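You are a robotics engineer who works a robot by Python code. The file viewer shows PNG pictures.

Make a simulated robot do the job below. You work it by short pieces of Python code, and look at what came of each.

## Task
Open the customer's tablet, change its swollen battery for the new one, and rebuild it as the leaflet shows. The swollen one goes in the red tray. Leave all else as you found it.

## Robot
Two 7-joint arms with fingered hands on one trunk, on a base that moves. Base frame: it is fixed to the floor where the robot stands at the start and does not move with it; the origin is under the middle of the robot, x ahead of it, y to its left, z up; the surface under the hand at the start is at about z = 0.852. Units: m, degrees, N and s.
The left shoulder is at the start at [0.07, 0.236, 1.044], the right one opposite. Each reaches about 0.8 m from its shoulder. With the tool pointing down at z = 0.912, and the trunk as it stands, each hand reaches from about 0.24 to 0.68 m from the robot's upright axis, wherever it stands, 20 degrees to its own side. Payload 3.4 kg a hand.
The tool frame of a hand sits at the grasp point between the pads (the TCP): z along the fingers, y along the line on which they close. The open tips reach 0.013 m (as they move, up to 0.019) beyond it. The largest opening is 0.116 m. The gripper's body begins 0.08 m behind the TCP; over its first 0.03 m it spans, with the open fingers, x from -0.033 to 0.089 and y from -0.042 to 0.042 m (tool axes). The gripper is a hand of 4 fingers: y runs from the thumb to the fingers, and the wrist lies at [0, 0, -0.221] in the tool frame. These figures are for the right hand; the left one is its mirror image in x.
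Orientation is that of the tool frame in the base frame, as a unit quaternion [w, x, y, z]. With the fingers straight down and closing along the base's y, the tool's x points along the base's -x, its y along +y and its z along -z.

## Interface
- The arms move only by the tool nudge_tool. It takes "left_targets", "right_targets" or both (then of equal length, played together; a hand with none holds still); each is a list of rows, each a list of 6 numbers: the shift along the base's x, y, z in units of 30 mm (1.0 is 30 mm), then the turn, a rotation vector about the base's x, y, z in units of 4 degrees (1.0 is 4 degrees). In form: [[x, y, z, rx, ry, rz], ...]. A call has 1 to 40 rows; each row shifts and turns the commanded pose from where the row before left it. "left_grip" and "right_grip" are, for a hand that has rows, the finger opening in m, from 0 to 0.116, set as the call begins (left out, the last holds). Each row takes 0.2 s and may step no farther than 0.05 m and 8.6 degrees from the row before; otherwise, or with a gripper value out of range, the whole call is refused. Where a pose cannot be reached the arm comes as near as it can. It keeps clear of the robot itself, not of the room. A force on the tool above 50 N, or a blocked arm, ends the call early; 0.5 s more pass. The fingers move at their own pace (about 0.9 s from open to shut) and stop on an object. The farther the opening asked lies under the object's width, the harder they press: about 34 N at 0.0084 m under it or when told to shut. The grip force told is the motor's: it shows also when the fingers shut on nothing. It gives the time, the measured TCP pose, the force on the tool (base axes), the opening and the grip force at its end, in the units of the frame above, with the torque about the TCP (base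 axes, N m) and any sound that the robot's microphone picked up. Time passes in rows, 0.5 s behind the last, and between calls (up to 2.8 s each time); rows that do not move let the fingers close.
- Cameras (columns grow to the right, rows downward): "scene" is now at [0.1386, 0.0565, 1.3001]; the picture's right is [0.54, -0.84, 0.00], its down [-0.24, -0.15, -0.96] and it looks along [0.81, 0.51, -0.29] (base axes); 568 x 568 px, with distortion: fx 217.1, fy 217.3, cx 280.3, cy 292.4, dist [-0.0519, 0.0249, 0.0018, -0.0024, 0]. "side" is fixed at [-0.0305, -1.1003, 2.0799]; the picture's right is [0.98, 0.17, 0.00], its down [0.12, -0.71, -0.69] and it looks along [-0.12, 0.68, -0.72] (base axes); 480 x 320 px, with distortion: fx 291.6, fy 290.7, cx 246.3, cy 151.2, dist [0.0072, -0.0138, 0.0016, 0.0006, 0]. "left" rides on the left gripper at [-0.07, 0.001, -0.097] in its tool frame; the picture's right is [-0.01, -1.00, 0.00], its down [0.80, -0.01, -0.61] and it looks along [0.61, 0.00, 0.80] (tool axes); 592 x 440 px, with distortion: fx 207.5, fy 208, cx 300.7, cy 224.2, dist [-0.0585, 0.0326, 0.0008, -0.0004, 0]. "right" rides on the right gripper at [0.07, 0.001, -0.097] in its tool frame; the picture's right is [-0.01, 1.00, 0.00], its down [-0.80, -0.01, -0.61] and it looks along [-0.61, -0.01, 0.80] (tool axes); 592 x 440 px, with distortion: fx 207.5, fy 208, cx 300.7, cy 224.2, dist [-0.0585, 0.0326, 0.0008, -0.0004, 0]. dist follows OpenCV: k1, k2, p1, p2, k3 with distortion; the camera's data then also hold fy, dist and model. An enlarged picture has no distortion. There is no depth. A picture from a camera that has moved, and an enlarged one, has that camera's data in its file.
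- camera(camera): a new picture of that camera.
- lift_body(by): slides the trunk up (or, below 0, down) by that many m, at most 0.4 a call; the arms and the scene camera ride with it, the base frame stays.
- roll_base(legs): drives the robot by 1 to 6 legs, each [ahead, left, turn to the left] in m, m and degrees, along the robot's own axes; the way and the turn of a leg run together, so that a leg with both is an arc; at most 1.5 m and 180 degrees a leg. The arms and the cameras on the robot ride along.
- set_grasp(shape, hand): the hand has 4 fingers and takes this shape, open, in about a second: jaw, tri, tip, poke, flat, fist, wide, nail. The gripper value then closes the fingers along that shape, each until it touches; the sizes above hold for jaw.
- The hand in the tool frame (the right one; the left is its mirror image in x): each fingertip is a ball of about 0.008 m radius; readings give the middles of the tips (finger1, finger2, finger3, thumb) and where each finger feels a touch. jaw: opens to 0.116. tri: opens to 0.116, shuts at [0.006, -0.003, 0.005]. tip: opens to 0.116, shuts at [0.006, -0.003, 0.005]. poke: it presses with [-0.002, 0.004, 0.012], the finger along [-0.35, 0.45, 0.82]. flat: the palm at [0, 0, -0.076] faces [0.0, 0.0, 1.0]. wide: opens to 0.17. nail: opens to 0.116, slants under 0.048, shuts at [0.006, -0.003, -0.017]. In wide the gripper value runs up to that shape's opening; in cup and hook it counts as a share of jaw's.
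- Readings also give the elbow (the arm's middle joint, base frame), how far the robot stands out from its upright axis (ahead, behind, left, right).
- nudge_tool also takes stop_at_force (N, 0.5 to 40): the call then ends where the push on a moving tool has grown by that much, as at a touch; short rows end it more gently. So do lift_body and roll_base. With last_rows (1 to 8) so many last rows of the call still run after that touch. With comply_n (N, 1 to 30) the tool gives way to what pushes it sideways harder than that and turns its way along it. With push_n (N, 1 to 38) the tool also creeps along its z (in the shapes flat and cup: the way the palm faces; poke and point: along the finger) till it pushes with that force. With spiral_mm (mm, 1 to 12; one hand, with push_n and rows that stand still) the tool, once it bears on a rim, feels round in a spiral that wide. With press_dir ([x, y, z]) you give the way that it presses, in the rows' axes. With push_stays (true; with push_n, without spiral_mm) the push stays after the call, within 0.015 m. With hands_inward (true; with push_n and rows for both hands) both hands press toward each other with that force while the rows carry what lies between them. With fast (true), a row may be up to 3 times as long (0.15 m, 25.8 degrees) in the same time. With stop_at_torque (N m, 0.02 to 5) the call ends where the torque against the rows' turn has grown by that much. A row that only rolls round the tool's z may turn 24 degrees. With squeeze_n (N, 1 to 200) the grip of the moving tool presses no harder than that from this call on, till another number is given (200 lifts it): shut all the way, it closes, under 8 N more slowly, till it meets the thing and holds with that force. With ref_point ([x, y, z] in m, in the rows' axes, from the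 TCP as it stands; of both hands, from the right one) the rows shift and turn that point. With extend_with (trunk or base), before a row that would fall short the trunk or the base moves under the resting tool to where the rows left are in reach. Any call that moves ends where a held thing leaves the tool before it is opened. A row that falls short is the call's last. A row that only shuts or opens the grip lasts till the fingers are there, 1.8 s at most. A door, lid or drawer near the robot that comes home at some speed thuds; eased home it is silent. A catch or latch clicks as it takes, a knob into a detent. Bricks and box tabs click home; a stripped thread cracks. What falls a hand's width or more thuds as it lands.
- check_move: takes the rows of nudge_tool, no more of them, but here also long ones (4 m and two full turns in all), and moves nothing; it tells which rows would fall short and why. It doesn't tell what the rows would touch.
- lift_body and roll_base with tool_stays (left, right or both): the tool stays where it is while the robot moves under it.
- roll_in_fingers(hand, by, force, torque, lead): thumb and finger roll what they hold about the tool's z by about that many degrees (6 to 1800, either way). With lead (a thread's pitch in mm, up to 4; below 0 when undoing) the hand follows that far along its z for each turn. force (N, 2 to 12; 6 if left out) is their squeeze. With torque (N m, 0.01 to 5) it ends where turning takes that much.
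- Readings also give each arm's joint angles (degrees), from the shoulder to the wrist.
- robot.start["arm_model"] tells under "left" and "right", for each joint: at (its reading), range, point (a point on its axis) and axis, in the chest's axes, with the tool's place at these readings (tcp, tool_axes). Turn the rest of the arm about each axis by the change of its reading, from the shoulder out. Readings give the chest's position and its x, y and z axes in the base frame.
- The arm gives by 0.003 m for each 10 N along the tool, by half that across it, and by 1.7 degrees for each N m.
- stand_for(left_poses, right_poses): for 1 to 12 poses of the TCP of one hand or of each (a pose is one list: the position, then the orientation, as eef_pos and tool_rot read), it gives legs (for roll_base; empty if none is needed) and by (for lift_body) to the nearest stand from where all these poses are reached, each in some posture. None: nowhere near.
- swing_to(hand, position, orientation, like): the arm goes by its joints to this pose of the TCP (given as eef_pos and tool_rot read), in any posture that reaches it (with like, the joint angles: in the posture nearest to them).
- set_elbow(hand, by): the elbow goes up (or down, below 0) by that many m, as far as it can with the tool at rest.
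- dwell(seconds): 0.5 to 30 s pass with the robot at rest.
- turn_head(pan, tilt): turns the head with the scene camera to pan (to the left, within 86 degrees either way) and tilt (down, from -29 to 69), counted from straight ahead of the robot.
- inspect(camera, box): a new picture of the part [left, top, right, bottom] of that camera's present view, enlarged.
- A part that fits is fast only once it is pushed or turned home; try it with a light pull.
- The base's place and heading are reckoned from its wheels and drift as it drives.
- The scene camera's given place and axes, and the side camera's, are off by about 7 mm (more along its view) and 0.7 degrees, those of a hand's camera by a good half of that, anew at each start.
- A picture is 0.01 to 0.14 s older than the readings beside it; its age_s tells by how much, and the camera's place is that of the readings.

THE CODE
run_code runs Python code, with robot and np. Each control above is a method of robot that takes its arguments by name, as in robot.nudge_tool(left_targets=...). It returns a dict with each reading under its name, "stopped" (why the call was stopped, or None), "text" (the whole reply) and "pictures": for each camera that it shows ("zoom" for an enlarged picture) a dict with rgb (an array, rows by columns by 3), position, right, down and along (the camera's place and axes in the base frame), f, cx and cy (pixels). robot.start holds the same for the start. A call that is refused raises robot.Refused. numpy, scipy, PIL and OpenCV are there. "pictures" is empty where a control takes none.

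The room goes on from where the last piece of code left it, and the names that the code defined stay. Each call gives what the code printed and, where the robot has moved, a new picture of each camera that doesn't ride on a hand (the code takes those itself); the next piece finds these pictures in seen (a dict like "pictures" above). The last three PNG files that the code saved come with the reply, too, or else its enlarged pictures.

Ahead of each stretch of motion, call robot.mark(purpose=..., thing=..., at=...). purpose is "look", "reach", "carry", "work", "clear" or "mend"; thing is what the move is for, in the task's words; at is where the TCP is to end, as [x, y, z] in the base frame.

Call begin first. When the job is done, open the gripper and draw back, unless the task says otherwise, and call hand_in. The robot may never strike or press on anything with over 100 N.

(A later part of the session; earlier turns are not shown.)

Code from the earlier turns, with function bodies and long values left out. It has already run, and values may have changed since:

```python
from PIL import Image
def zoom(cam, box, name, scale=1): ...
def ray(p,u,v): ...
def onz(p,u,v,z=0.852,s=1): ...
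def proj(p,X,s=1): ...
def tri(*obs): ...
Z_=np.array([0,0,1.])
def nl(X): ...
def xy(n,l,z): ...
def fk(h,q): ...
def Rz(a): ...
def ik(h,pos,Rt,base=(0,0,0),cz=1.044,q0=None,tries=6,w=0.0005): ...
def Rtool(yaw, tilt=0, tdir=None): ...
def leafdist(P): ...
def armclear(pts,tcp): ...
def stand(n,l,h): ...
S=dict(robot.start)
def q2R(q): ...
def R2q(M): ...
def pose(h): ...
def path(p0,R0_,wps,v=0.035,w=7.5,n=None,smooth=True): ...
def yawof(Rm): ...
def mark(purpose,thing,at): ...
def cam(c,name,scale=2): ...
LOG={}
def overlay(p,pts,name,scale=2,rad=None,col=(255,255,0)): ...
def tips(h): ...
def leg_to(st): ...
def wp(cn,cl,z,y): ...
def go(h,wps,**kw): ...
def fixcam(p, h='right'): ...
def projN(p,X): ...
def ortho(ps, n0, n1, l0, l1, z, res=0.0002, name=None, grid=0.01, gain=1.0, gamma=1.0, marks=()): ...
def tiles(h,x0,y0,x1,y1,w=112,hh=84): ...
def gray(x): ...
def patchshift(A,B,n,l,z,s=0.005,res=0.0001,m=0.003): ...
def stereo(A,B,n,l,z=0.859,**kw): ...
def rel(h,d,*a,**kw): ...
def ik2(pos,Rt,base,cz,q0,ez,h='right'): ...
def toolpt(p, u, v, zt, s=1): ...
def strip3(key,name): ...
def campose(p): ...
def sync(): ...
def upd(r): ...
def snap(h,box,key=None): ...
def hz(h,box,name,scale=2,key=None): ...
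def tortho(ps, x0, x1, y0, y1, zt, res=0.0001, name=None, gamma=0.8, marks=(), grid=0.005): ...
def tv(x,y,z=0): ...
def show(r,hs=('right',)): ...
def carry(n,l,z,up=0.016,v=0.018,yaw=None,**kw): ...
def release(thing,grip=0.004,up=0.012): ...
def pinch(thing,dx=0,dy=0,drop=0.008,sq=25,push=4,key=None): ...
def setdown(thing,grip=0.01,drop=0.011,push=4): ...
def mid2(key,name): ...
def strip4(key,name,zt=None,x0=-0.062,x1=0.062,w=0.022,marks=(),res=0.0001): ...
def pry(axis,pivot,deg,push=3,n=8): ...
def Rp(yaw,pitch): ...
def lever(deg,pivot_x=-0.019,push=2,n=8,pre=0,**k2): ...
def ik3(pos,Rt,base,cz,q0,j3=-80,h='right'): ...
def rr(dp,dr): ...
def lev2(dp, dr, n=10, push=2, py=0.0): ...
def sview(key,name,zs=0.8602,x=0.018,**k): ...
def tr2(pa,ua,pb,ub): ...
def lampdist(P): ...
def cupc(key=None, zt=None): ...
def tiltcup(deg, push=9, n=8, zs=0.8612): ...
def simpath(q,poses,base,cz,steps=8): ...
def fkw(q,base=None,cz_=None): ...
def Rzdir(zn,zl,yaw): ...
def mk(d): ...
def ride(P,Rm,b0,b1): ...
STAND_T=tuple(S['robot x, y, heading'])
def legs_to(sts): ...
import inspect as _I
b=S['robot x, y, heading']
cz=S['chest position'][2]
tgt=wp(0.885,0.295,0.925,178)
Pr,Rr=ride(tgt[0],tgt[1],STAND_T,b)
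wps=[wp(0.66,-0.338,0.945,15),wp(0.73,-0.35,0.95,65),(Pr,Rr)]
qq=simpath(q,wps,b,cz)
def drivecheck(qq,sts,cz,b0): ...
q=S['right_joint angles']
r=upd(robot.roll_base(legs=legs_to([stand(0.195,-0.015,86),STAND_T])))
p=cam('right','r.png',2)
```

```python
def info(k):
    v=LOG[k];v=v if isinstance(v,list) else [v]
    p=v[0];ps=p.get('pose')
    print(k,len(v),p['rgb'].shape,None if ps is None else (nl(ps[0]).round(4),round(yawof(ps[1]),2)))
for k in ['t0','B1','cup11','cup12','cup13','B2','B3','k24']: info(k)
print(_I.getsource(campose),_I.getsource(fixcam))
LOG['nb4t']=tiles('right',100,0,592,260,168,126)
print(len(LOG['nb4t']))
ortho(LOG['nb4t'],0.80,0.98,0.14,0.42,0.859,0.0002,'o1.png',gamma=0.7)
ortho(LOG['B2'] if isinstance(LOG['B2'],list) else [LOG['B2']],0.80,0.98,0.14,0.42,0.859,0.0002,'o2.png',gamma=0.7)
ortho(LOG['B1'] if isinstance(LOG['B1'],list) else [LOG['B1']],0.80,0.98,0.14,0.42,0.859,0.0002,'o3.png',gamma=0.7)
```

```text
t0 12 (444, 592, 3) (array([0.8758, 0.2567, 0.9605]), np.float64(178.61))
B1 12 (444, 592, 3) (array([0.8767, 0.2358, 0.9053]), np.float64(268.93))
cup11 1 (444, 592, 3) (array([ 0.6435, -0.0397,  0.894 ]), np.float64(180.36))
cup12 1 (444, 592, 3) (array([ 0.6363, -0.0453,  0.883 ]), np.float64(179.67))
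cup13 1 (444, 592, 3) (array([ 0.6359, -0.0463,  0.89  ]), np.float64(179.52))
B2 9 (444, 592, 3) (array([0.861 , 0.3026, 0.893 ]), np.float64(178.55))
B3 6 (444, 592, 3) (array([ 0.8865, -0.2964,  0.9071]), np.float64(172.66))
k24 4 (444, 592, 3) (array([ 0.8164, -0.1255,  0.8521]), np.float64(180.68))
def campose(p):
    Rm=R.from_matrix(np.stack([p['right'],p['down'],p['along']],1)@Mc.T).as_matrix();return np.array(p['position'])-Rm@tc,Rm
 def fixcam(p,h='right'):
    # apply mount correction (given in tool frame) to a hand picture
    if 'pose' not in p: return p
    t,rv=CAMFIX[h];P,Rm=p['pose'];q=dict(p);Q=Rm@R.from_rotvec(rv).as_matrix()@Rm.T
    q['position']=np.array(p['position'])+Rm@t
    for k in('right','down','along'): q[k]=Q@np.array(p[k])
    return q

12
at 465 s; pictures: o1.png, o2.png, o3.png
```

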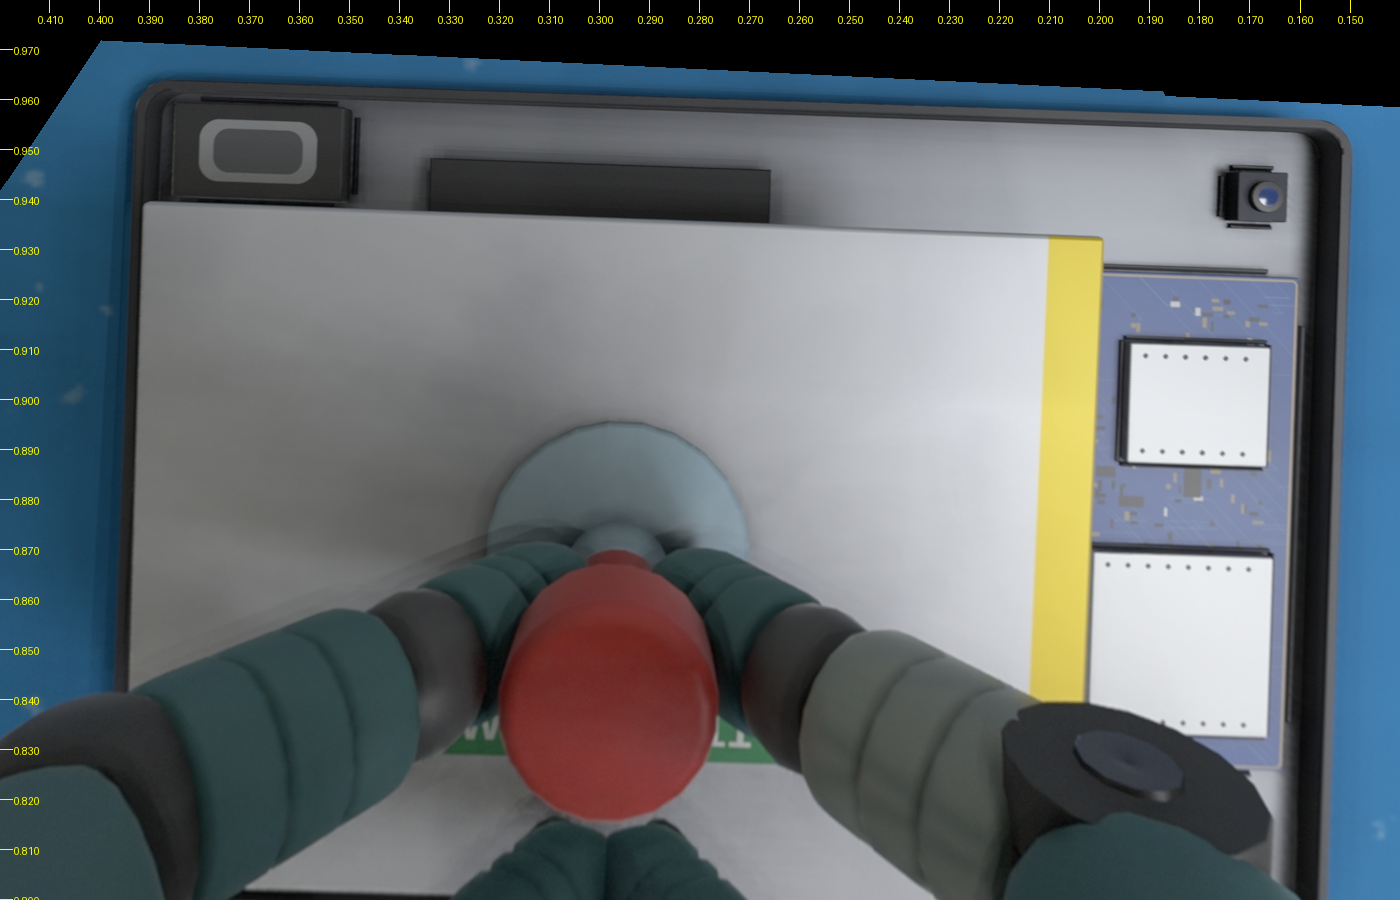

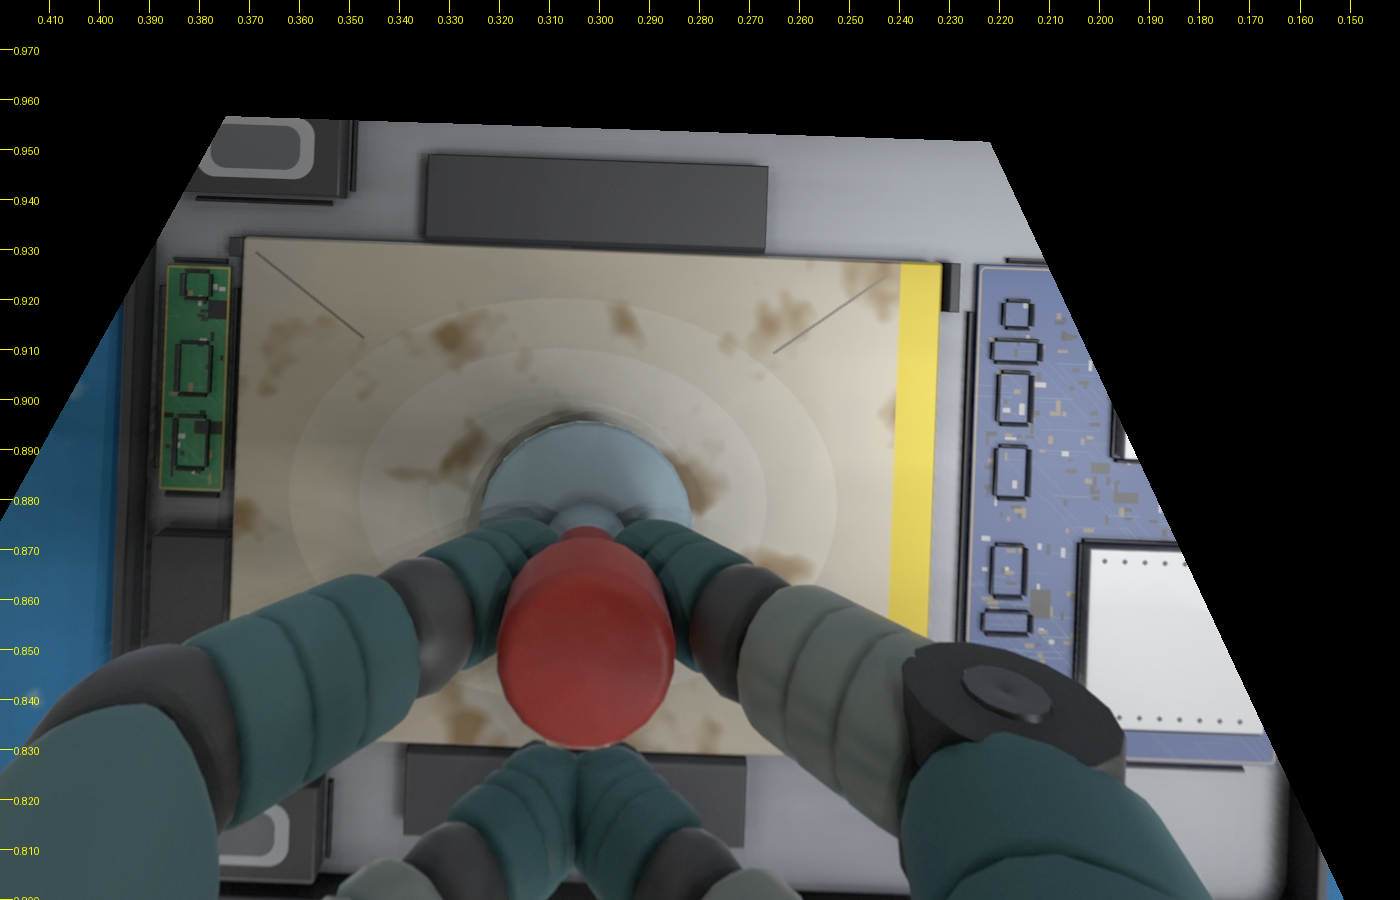

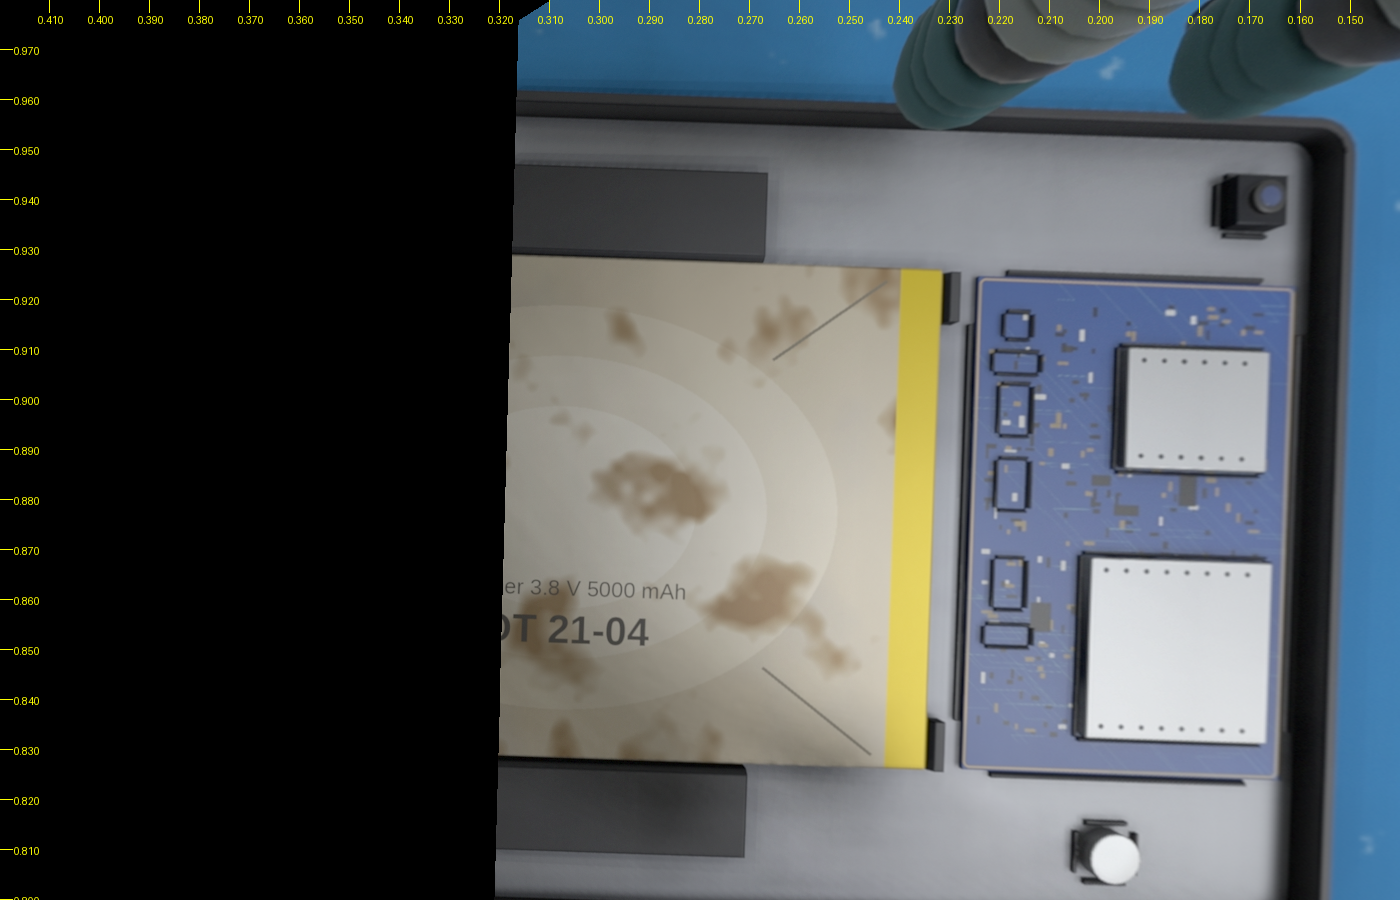

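```python
im1=tortho(LOG['nb4t'],0.055,0.08,-0.08,-0.055,0.0215,res=0.00005,gamma=0.7,grid=0.002)
im2=tortho(LOG['nb4t'],0.055,0.08,0.055,0.08,0.0215,res=0.00005,gamma=0.7,grid=0.002)
im3=tortho(LOG['B3'],0.055,0.08,-0.08,-0.055,0.0215,res=0.00005,gamma=0.7,grid=0.002)
im4=tortho(LOG['B3'],0.055,0.08,0.055,0.08,0.0215,res=0.00005,gamma=0.7,grid=0.002)
W=Image.new('RGB',(1000,1000));W.paste(im1,(0,0));W.paste(im2,(500,0));W.paste(im3,(0,500));W.paste(im4,(500,500));W.save('o.png')
im=tortho(LOG['nb4t'],-0.04,0.08,-0.08,0.08,0.0215,res=0.00015,gamma=0.7,grid=0.01,name='o2.png')
```

```text
at 465 s; pictures: o.png, o2.png
```

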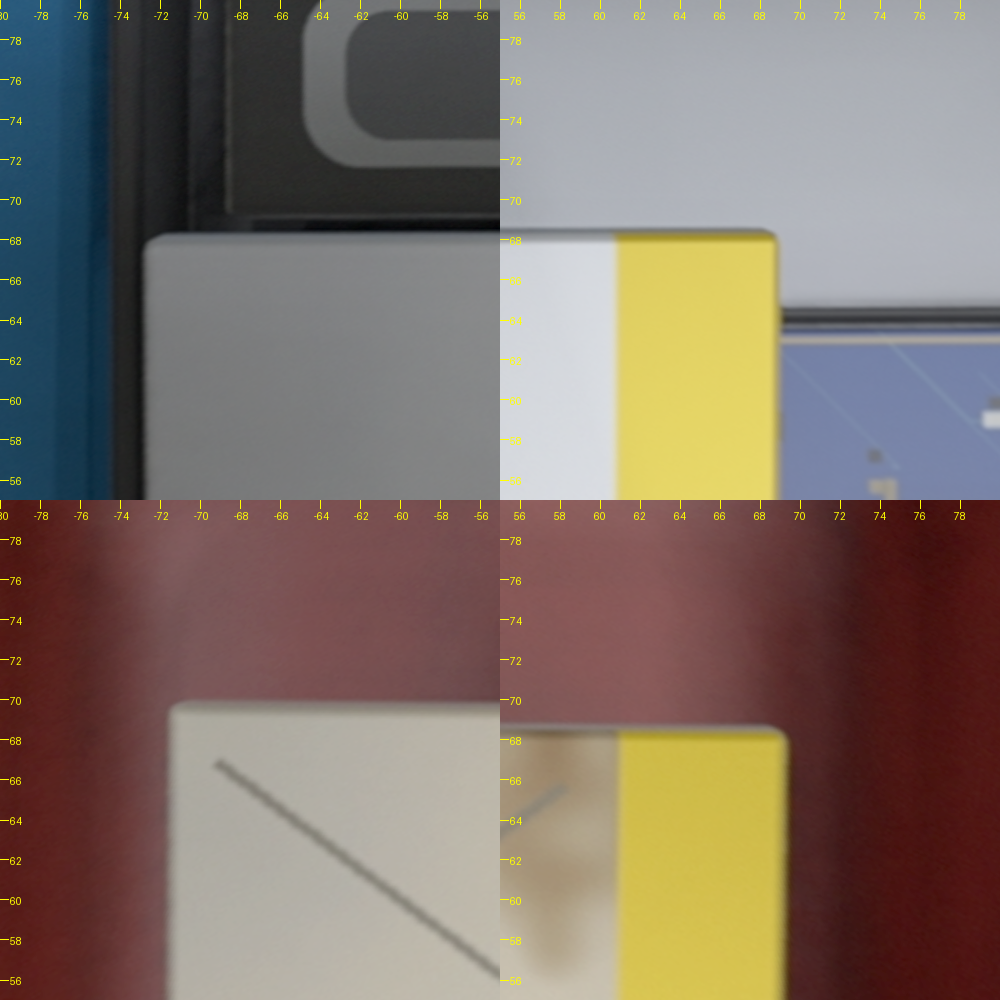

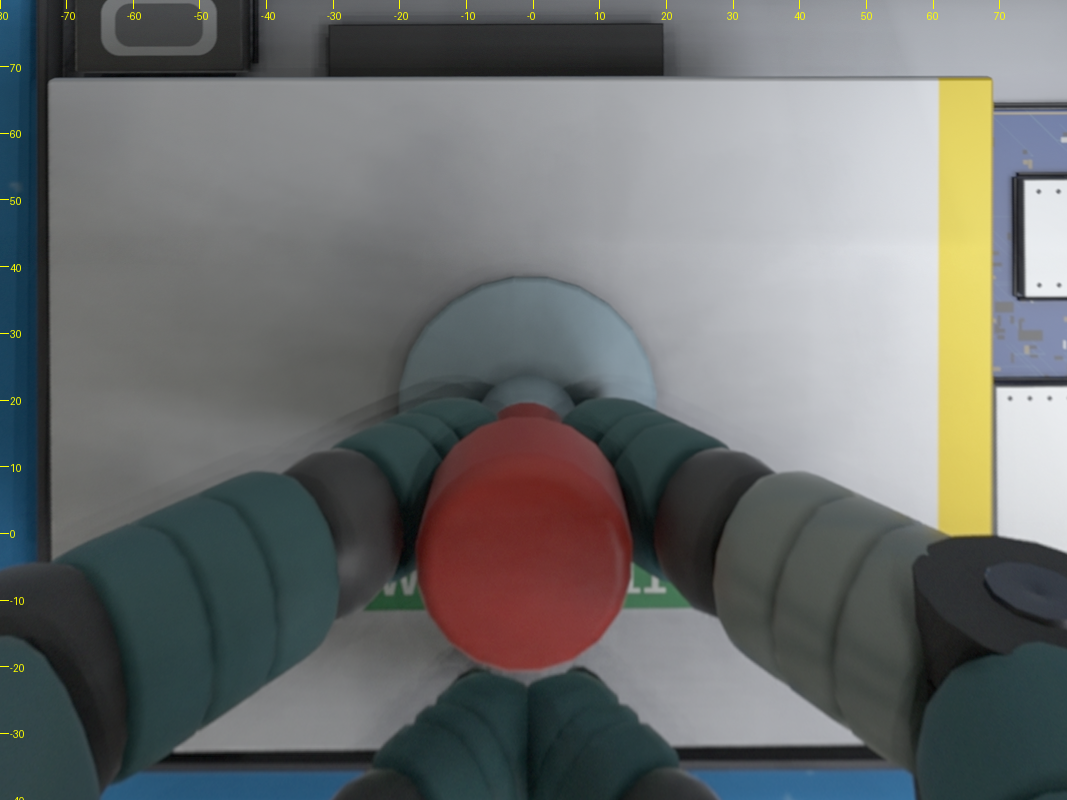

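```python
P0,R0c=LOG['nb4t'][0]['pose'];print(nl(P0),yawof(R0c))
t=xy(0.8598,0.3013,0.8865)
mark('carry','new battery into its bay',xy(0.8598,0.3013,0.879))
r=go('right',[(t,Rtool(177.9))],v=0.014,hold=1)
LOG['nb5']=tiles('right',100,0,520,260,140,105)
ortho(LOG['nb5'],0.81,0.96,0.20,0.40,0.859,0.00014,'o1.png',gamma=0.7)
print(nl(LOG['nb5'][0]['pose'][0]),yawof(LOG['nb5'][0]['pose'][1]))
```

```text
[0.8675 0.2948 0.9233] 177.76231190574754
right nl [0.86   0.3031 0.8864] yaw 177.8 z [ 0.002 -0.002 -1.   ] F [-0.7  0.  -1.5] T [0.0, -0.01, 0.02] w 0.005 gf 25.3 q [-2, 98, -39, 82, -73, 49, -16] elb 0.19
  t 466.2 right_touch: [[0.0186, 0.0052, 0.0032], -, -, [0.0192, -0.0072, 0.0031]]
[0.86   0.3031 0.8864] 177.77236270808277
at 466 s; pictures: scene, side, o1.png
```

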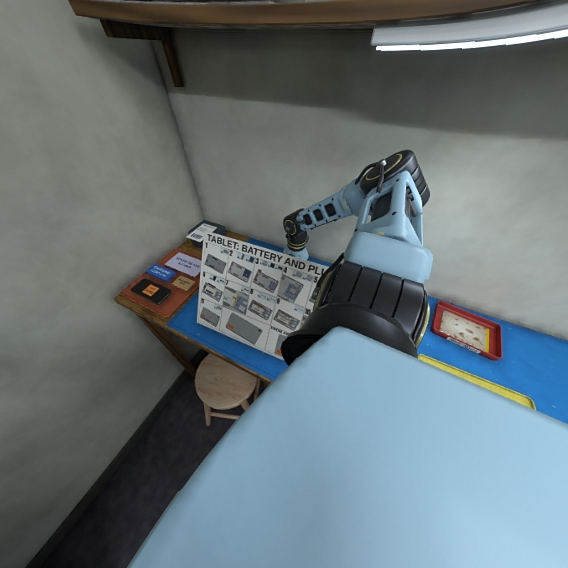

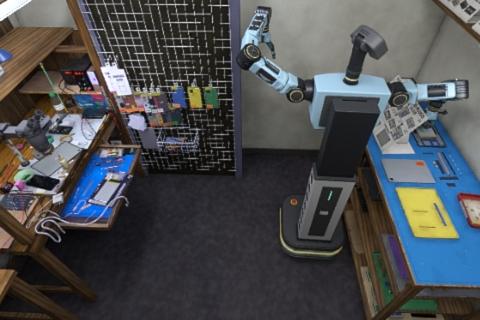

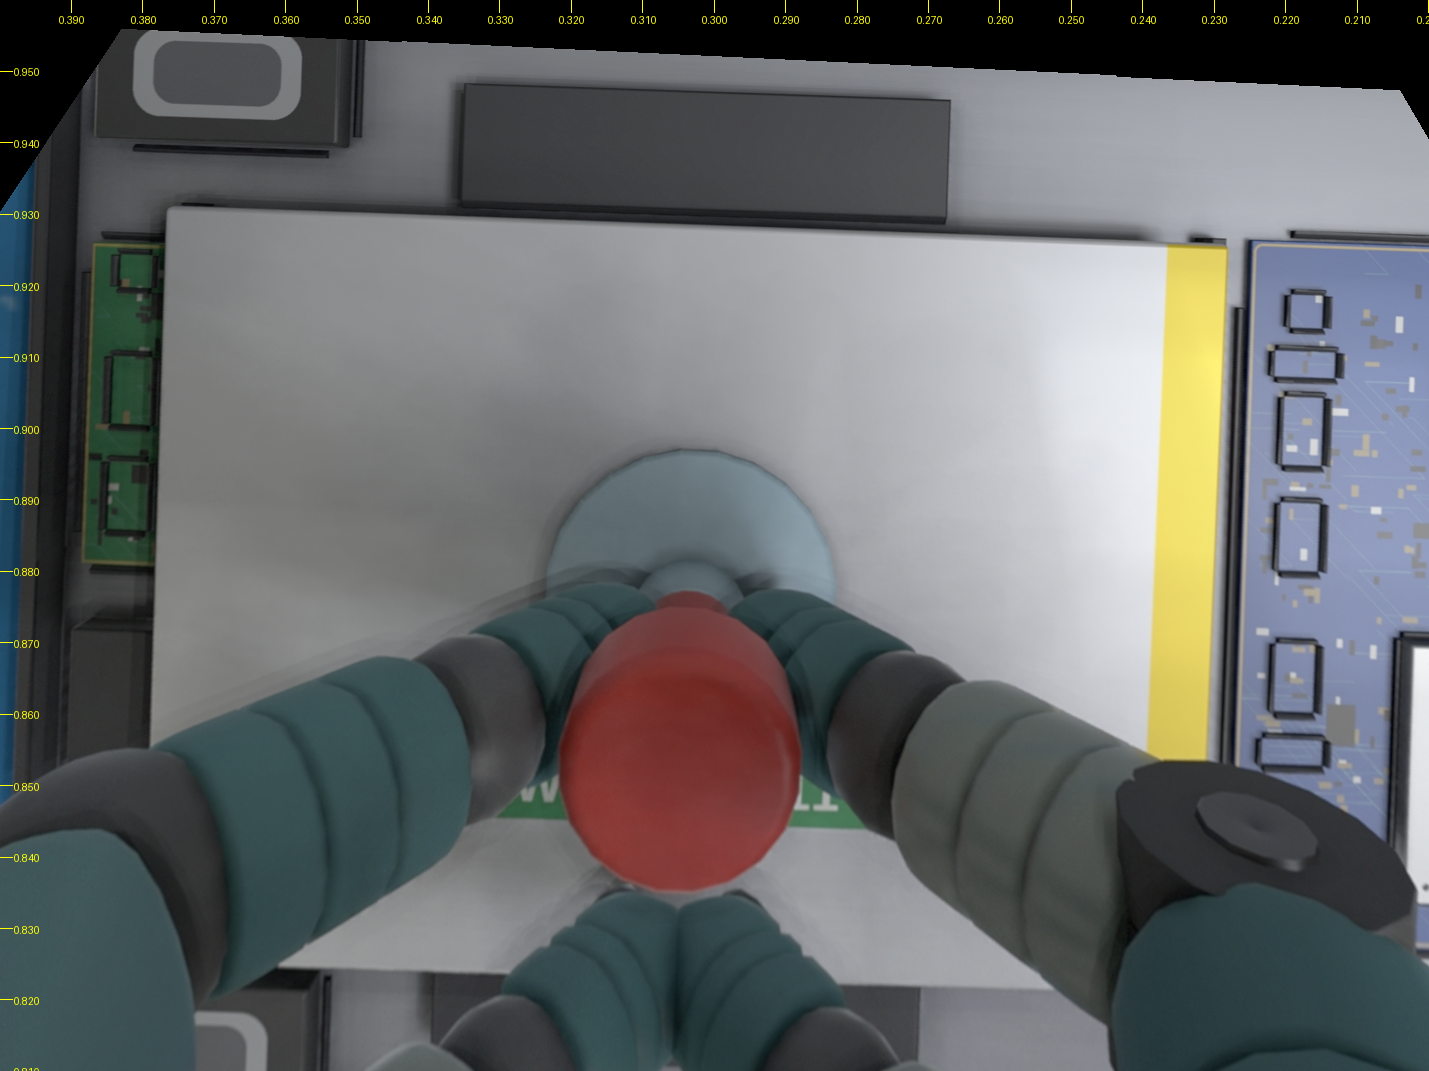

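```python
r=rel('right',[0,0,-0.013],10,stop_at_force=2)
LOG['nb6']=tiles('right',100,0,520,260,140,105)
ortho(LOG['nb6'],0.81,0.96,0.20,0.40,0.859,0.00014,'o1.png',gamma=0.7)
print(nl(LOG['nb6'][0]['pose'][0]),yawof(LOG['nb6'][0]['pose'][1]))
```

```text
right nl [0.8599 0.3023 0.8824] yaw 177.8 z [ 0.003 -0.001 -1.   ] F [ 0.8  0.3 -1.1] T [-0.01, -0.02, 0.0] w 0.005 gf 25.4 q [-2, 97, -39, 82, -73, 49, -16] elb 0.18
  t 467.9 right_touch: [[0.0186, 0.0044, 0.0031], -, -, [0.0189, -0.0068, 0.0035]] | stopped in row 6 (right hand): the force on the tool changed by as much as was asked
[0.8599 0.3023 0.8824] 177.81027372256062
at 468 s; pictures: scene, side, o1.png
```

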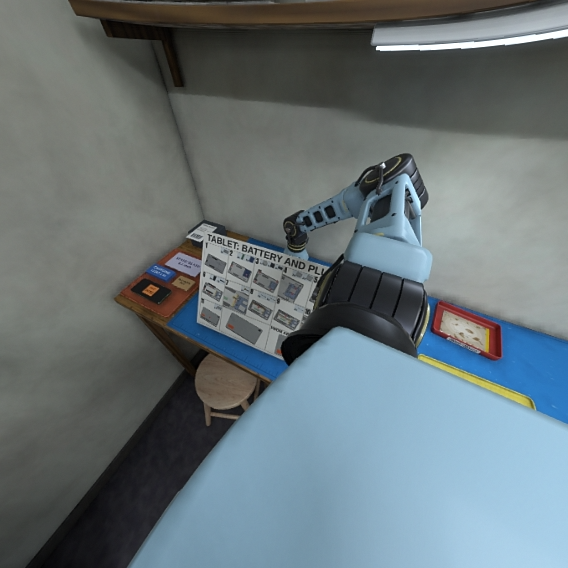

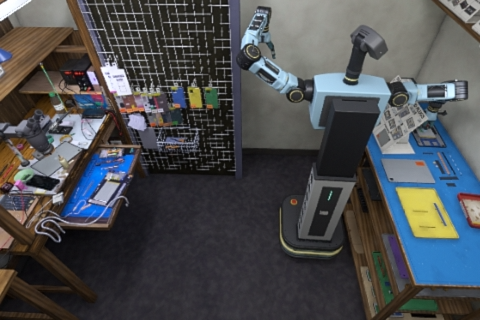

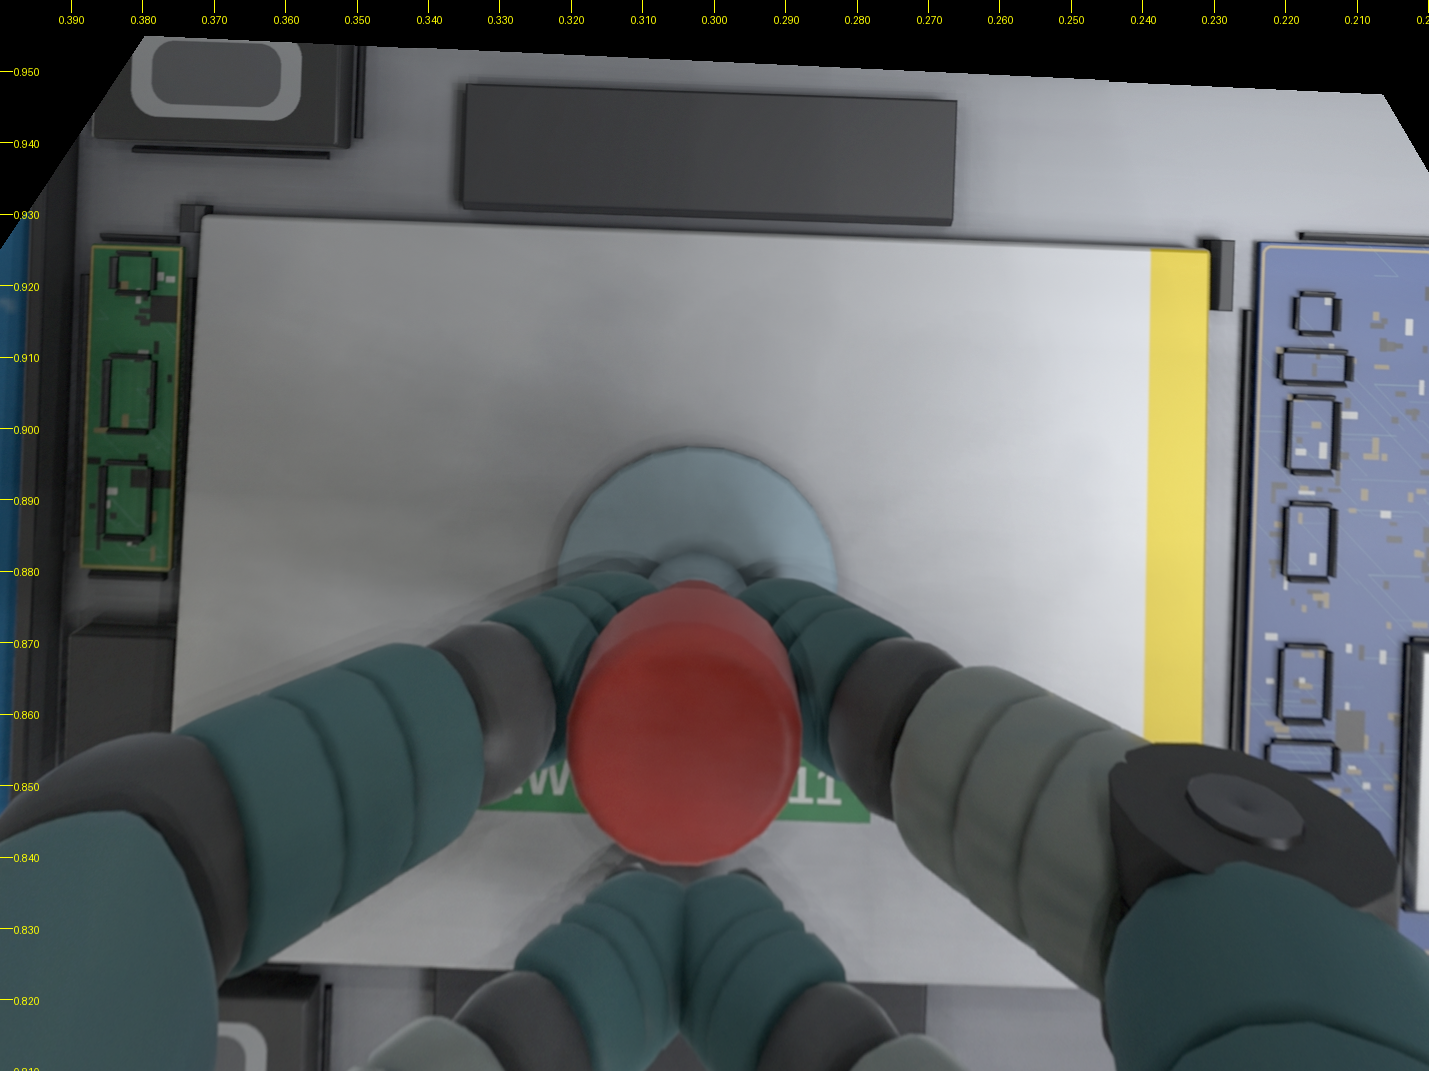

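```python
r=rel('right',xy(0.0013,0,0),2,hold=1)
r=rel('right',[0,0,-0.007],6,stop_at_force=2.5)
LOG['nb7']=tiles('right',100,0,520,260,140,105)
ortho(LOG['nb7'],0.81,0.96,0.20,0.40,0.859,0.00014,'o1.png',gamma=0.7)
print(nl(LOG['nb7'][0]['pose'][0]),yawof(LOG['nb7'][0]['pose'][1]))
```

```text
right nl [0.8601 0.3022 0.8825] yaw 177.8 z [ 0.003 -0.001 -1.   ] F [-0.5 -0.2 -0.8] T [-0.01, 0.02, 0.01] w 0.005 gf 24.5 q [-2, 97, -39, 82, -73, 49, -16] elb 0.18
  t 468.6 right_touch: [[0.0189, 0.0049, 0.0035], -, -, [0.0193, -0.0066, 0.003]]
right nl [0.8607 0.3022 0.8804] yaw 177.9 z [ 0.003 -0.002 -1.   ] F [-0.1  0.5 -2. ] T [-0.04, 0.0, -0.03] w 0.005 gf 24.8 q [-2, 97, -39, 81, -74, 49, -16] elb 0.18
  t 469.8 right_touch: [[0.019, 0.0048, 0.0025], -, -, [0.0197, -0.0074, 0.0036]] | stopped in row 4 (right hand): the force on the tool changed by as much as was asked
[0.8607 0.3022 0.8804] 177.8557532480512
at 470 s; pictures: scene, side, o1.png
```

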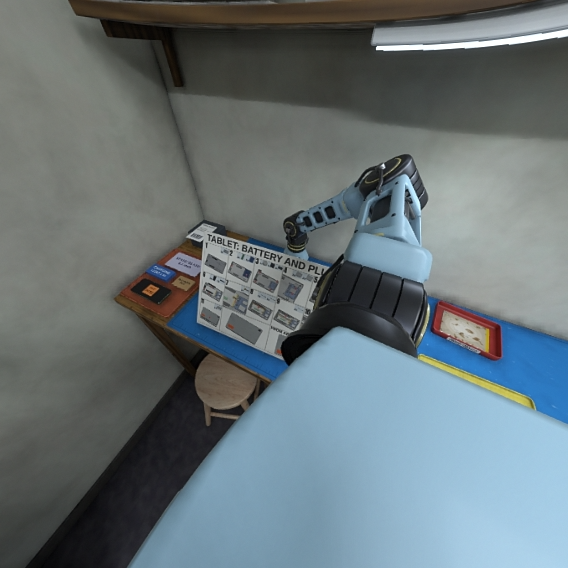

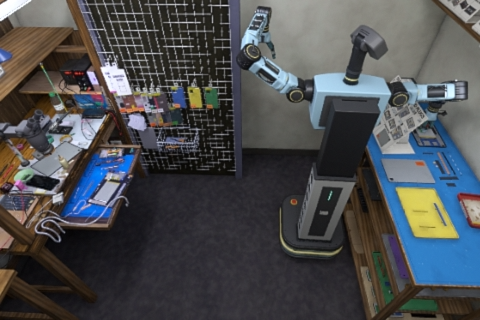

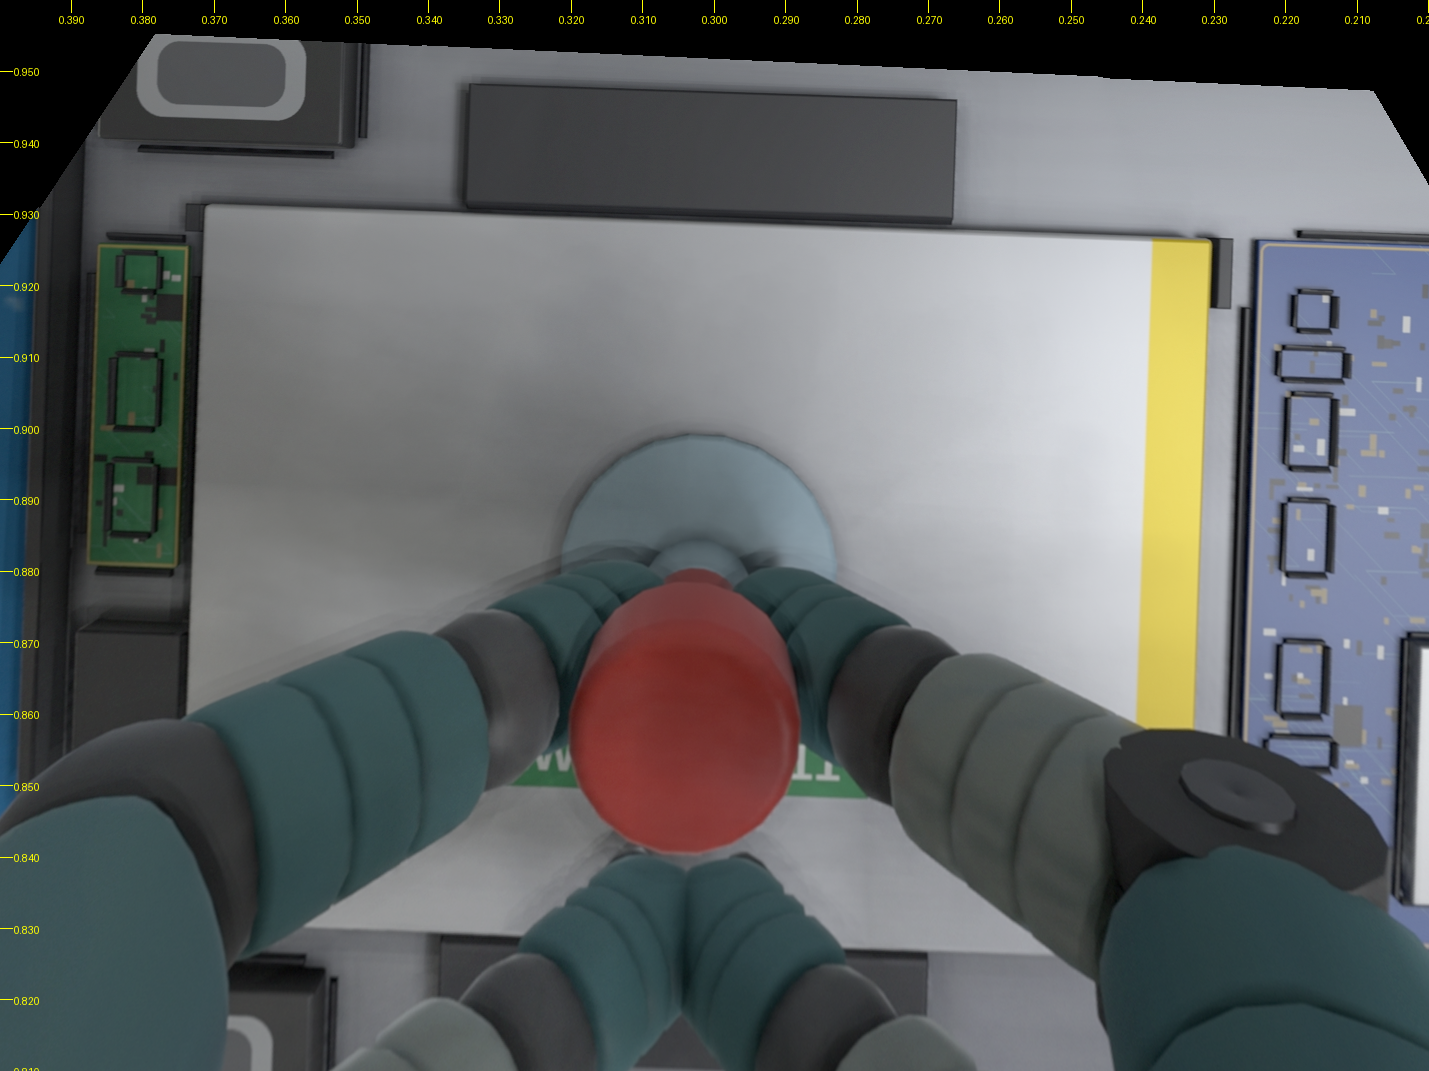

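```python
P,Rm=pose('right')
mark('work','press the new battery into its bay',P-0.002*Z_)
r=upd(robot.nudge_tool(right_targets=[[0]*6]*6,push_n=8));show(r)
LOG['nb8']=tiles('right',100,0,520,260,140,105)
ortho(LOG['nb8'],0.81,0.96,0.20,0.40,0.859,0.00014,'o1.png',gamma=0.7)
ortho(LOG['B2'],0.81,0.96,0.20,0.40,0.859,0.00014,'o2.png',gamma=0.7)
print(nl(LOG['nb8'][0]['pose'][0]),yawof(LOG['nb8'][0]['pose'][1]))
```

```text
right nl [0.8602 0.3033 0.8786] yaw 177.7 z [ 0.012 -0.    -1.   ] F [ 0.8 -0.7  7.6] T [0.02, -0.13, -0.01] w 0.0051 gf 25.2 q [-2, 96, -38, 81, -75, 50, -15] elb 0.18
  t 471.2 right_mean force: [0.43, -0.57, 4.64] | right_touch: [[0.0193, 0.0047, 0.0029], -, -, [0.0185, -0.0067, 0.003]]
[0.8602 0.3033 0.8786] 177.70996621611187
at 471 s; pictures: scene, side, o1.png, o2.png
```

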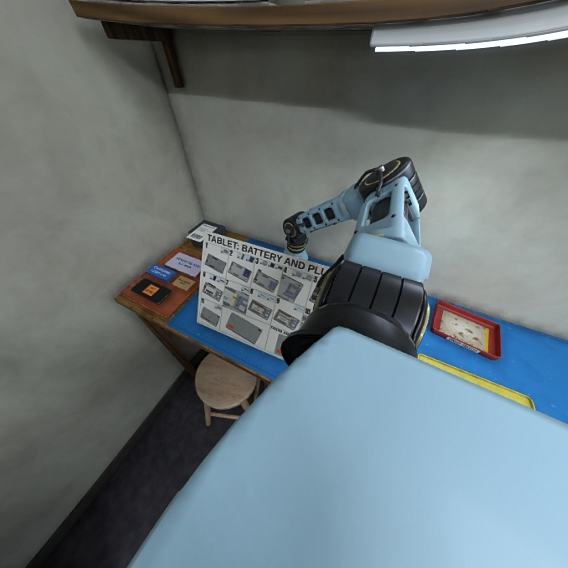

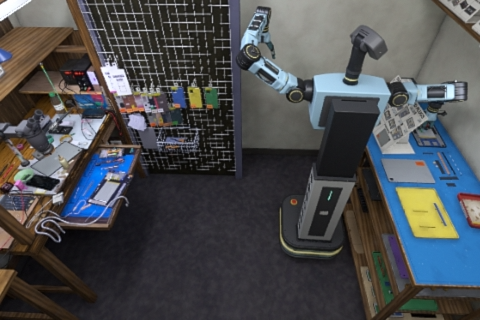

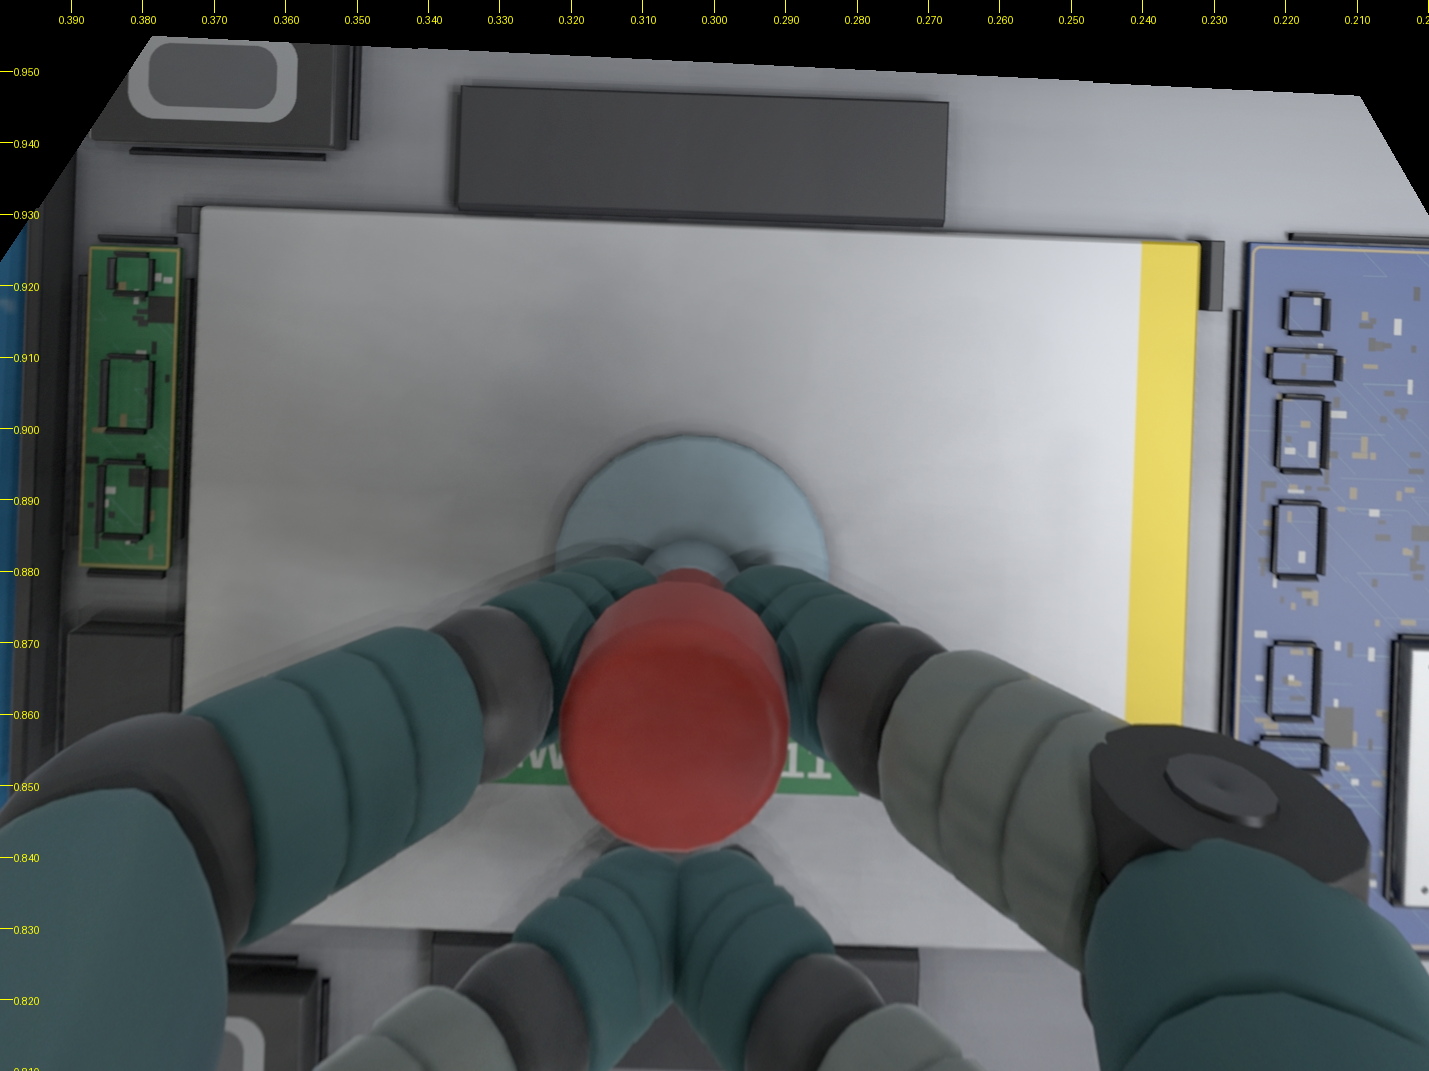

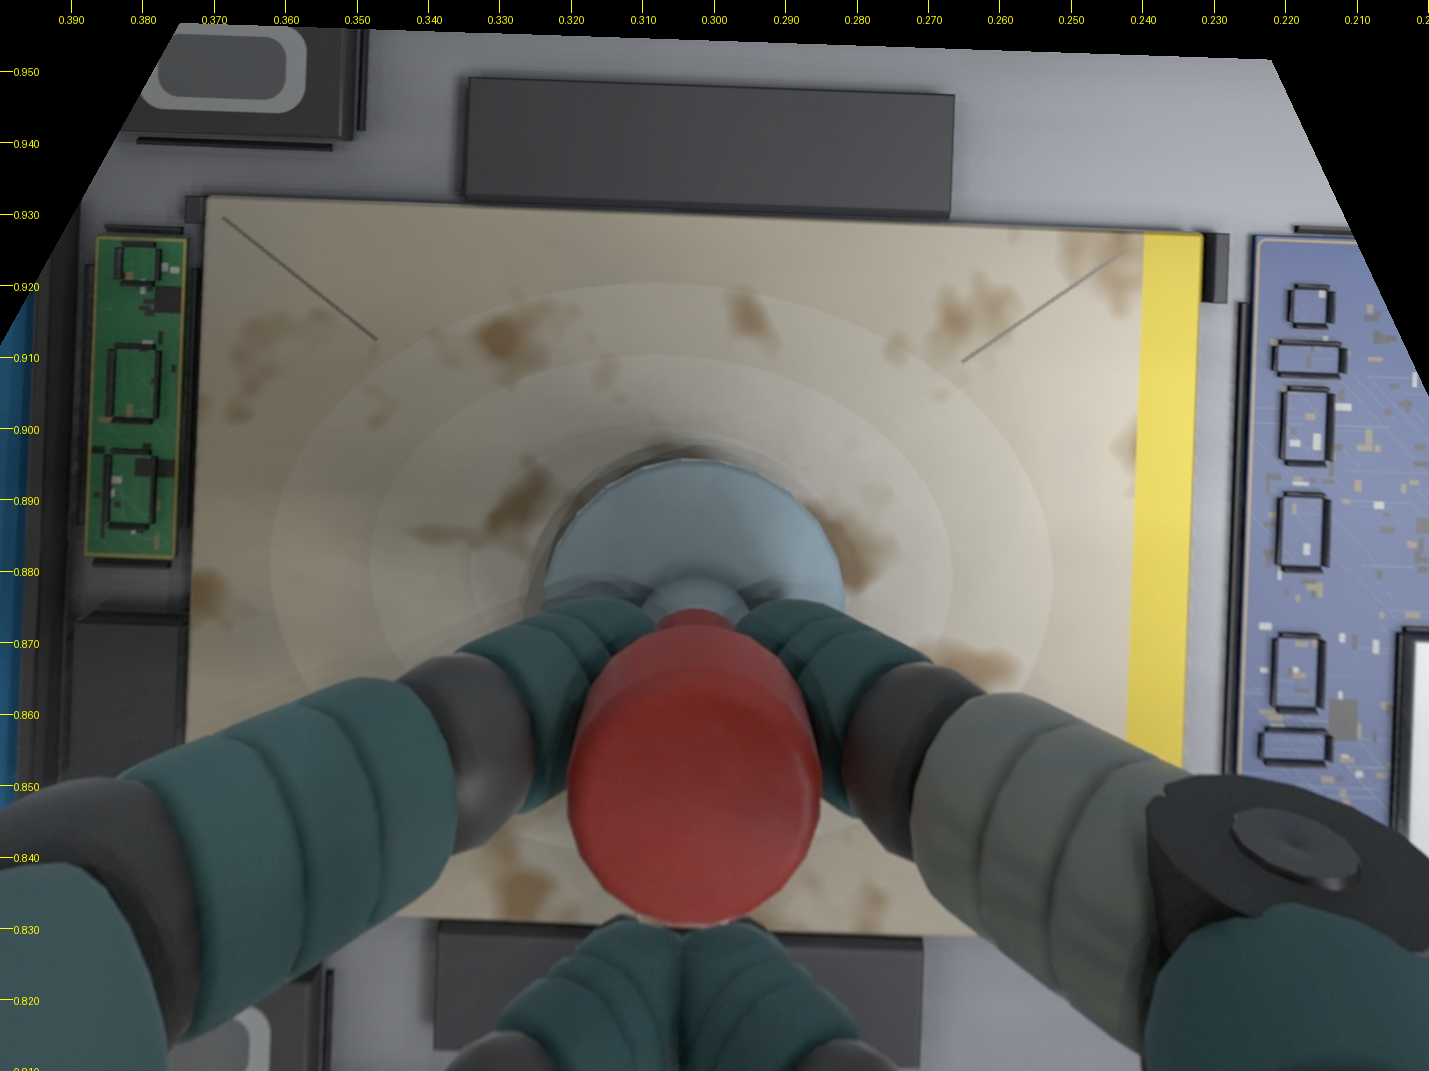

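```python
import os,glob
print(os.getcwd());fs=sorted(glob.glob('*.png'),key=os.path.getmtime);print(fs)
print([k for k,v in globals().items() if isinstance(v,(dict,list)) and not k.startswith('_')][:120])
```

```text
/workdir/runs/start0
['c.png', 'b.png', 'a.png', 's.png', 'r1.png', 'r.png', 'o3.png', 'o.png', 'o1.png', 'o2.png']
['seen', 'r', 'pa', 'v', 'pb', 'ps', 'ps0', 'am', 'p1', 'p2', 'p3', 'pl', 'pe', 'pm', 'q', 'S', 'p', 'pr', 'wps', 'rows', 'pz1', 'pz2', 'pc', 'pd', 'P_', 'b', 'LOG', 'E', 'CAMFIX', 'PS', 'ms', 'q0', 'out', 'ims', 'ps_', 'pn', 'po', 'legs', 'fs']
at 471 s; pictures: none, as the robot has not moved
```

```python
for k in ['pa','pb','p1','p2','p3','pl','pe','pm','pr','pz1','pz2','pc','pd','pn','po']:
    v=globals()[k]
    if isinstance(v,dict) and 'rgb' in v: print(k,v['rgb'].shape,v['f'],np.round(v['position'],2))
for k in ['ps','ps0','PS','ps_','ims']:
    v=globals()[k];print(k,type(v),len(v))
z1=zoom('scene',[190,225,290,325],'a.png',2)
z2=zoom('scene',[230,255,330,355],'b.png',2)
```

```text
pa (320, 480, 3) 929.0 [-0.03 -1.1   2.08]
pb (320, 480, 3) 1033.4 [-0.03 -1.1   2.08]
p1 (568, 568, 3) 2459.5 [0.32 0.08 1.48]
p2 (568, 568, 3) 217.1 [ 0.31 -0.03  1.48]
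p3 (320, 480, 3) 3094.2 [-0.03 -1.1   2.08]
pl (568, 568, 3) 671.7 [0.14 0.06 1.3 ]
pe (568, 568, 3) 931.1 [0.3  0.15 1.48]
pm (320, 480, 3) 3495.9 [-0.03 -1.1   2.08]
pz1 (444, 592, 3) 543.8 [0.84 0.26 1.  ]
pz2 (444, 592, 3) 1180.4 [0.84 0.26 1.  ]
pc (320, 480, 3) 291.6 [-0.03 -1.1   2.08]
pd (320, 480, 3) 4344.2 [-0.03 -1.1   2.08]
pn (568, 568, 3) 217.1 [0.3  0.15 1.57]
po (568, 568, 3) 217.1 [0.3  0.15 1.48]
ps <class 'list'> 6
ps0 <class 'dict'> 12
PS <class 'list'> 11
ps_ <class 'dict'> 12
ims <class 'list'> 4
at 471 s; pictures: a.png, b.png
```

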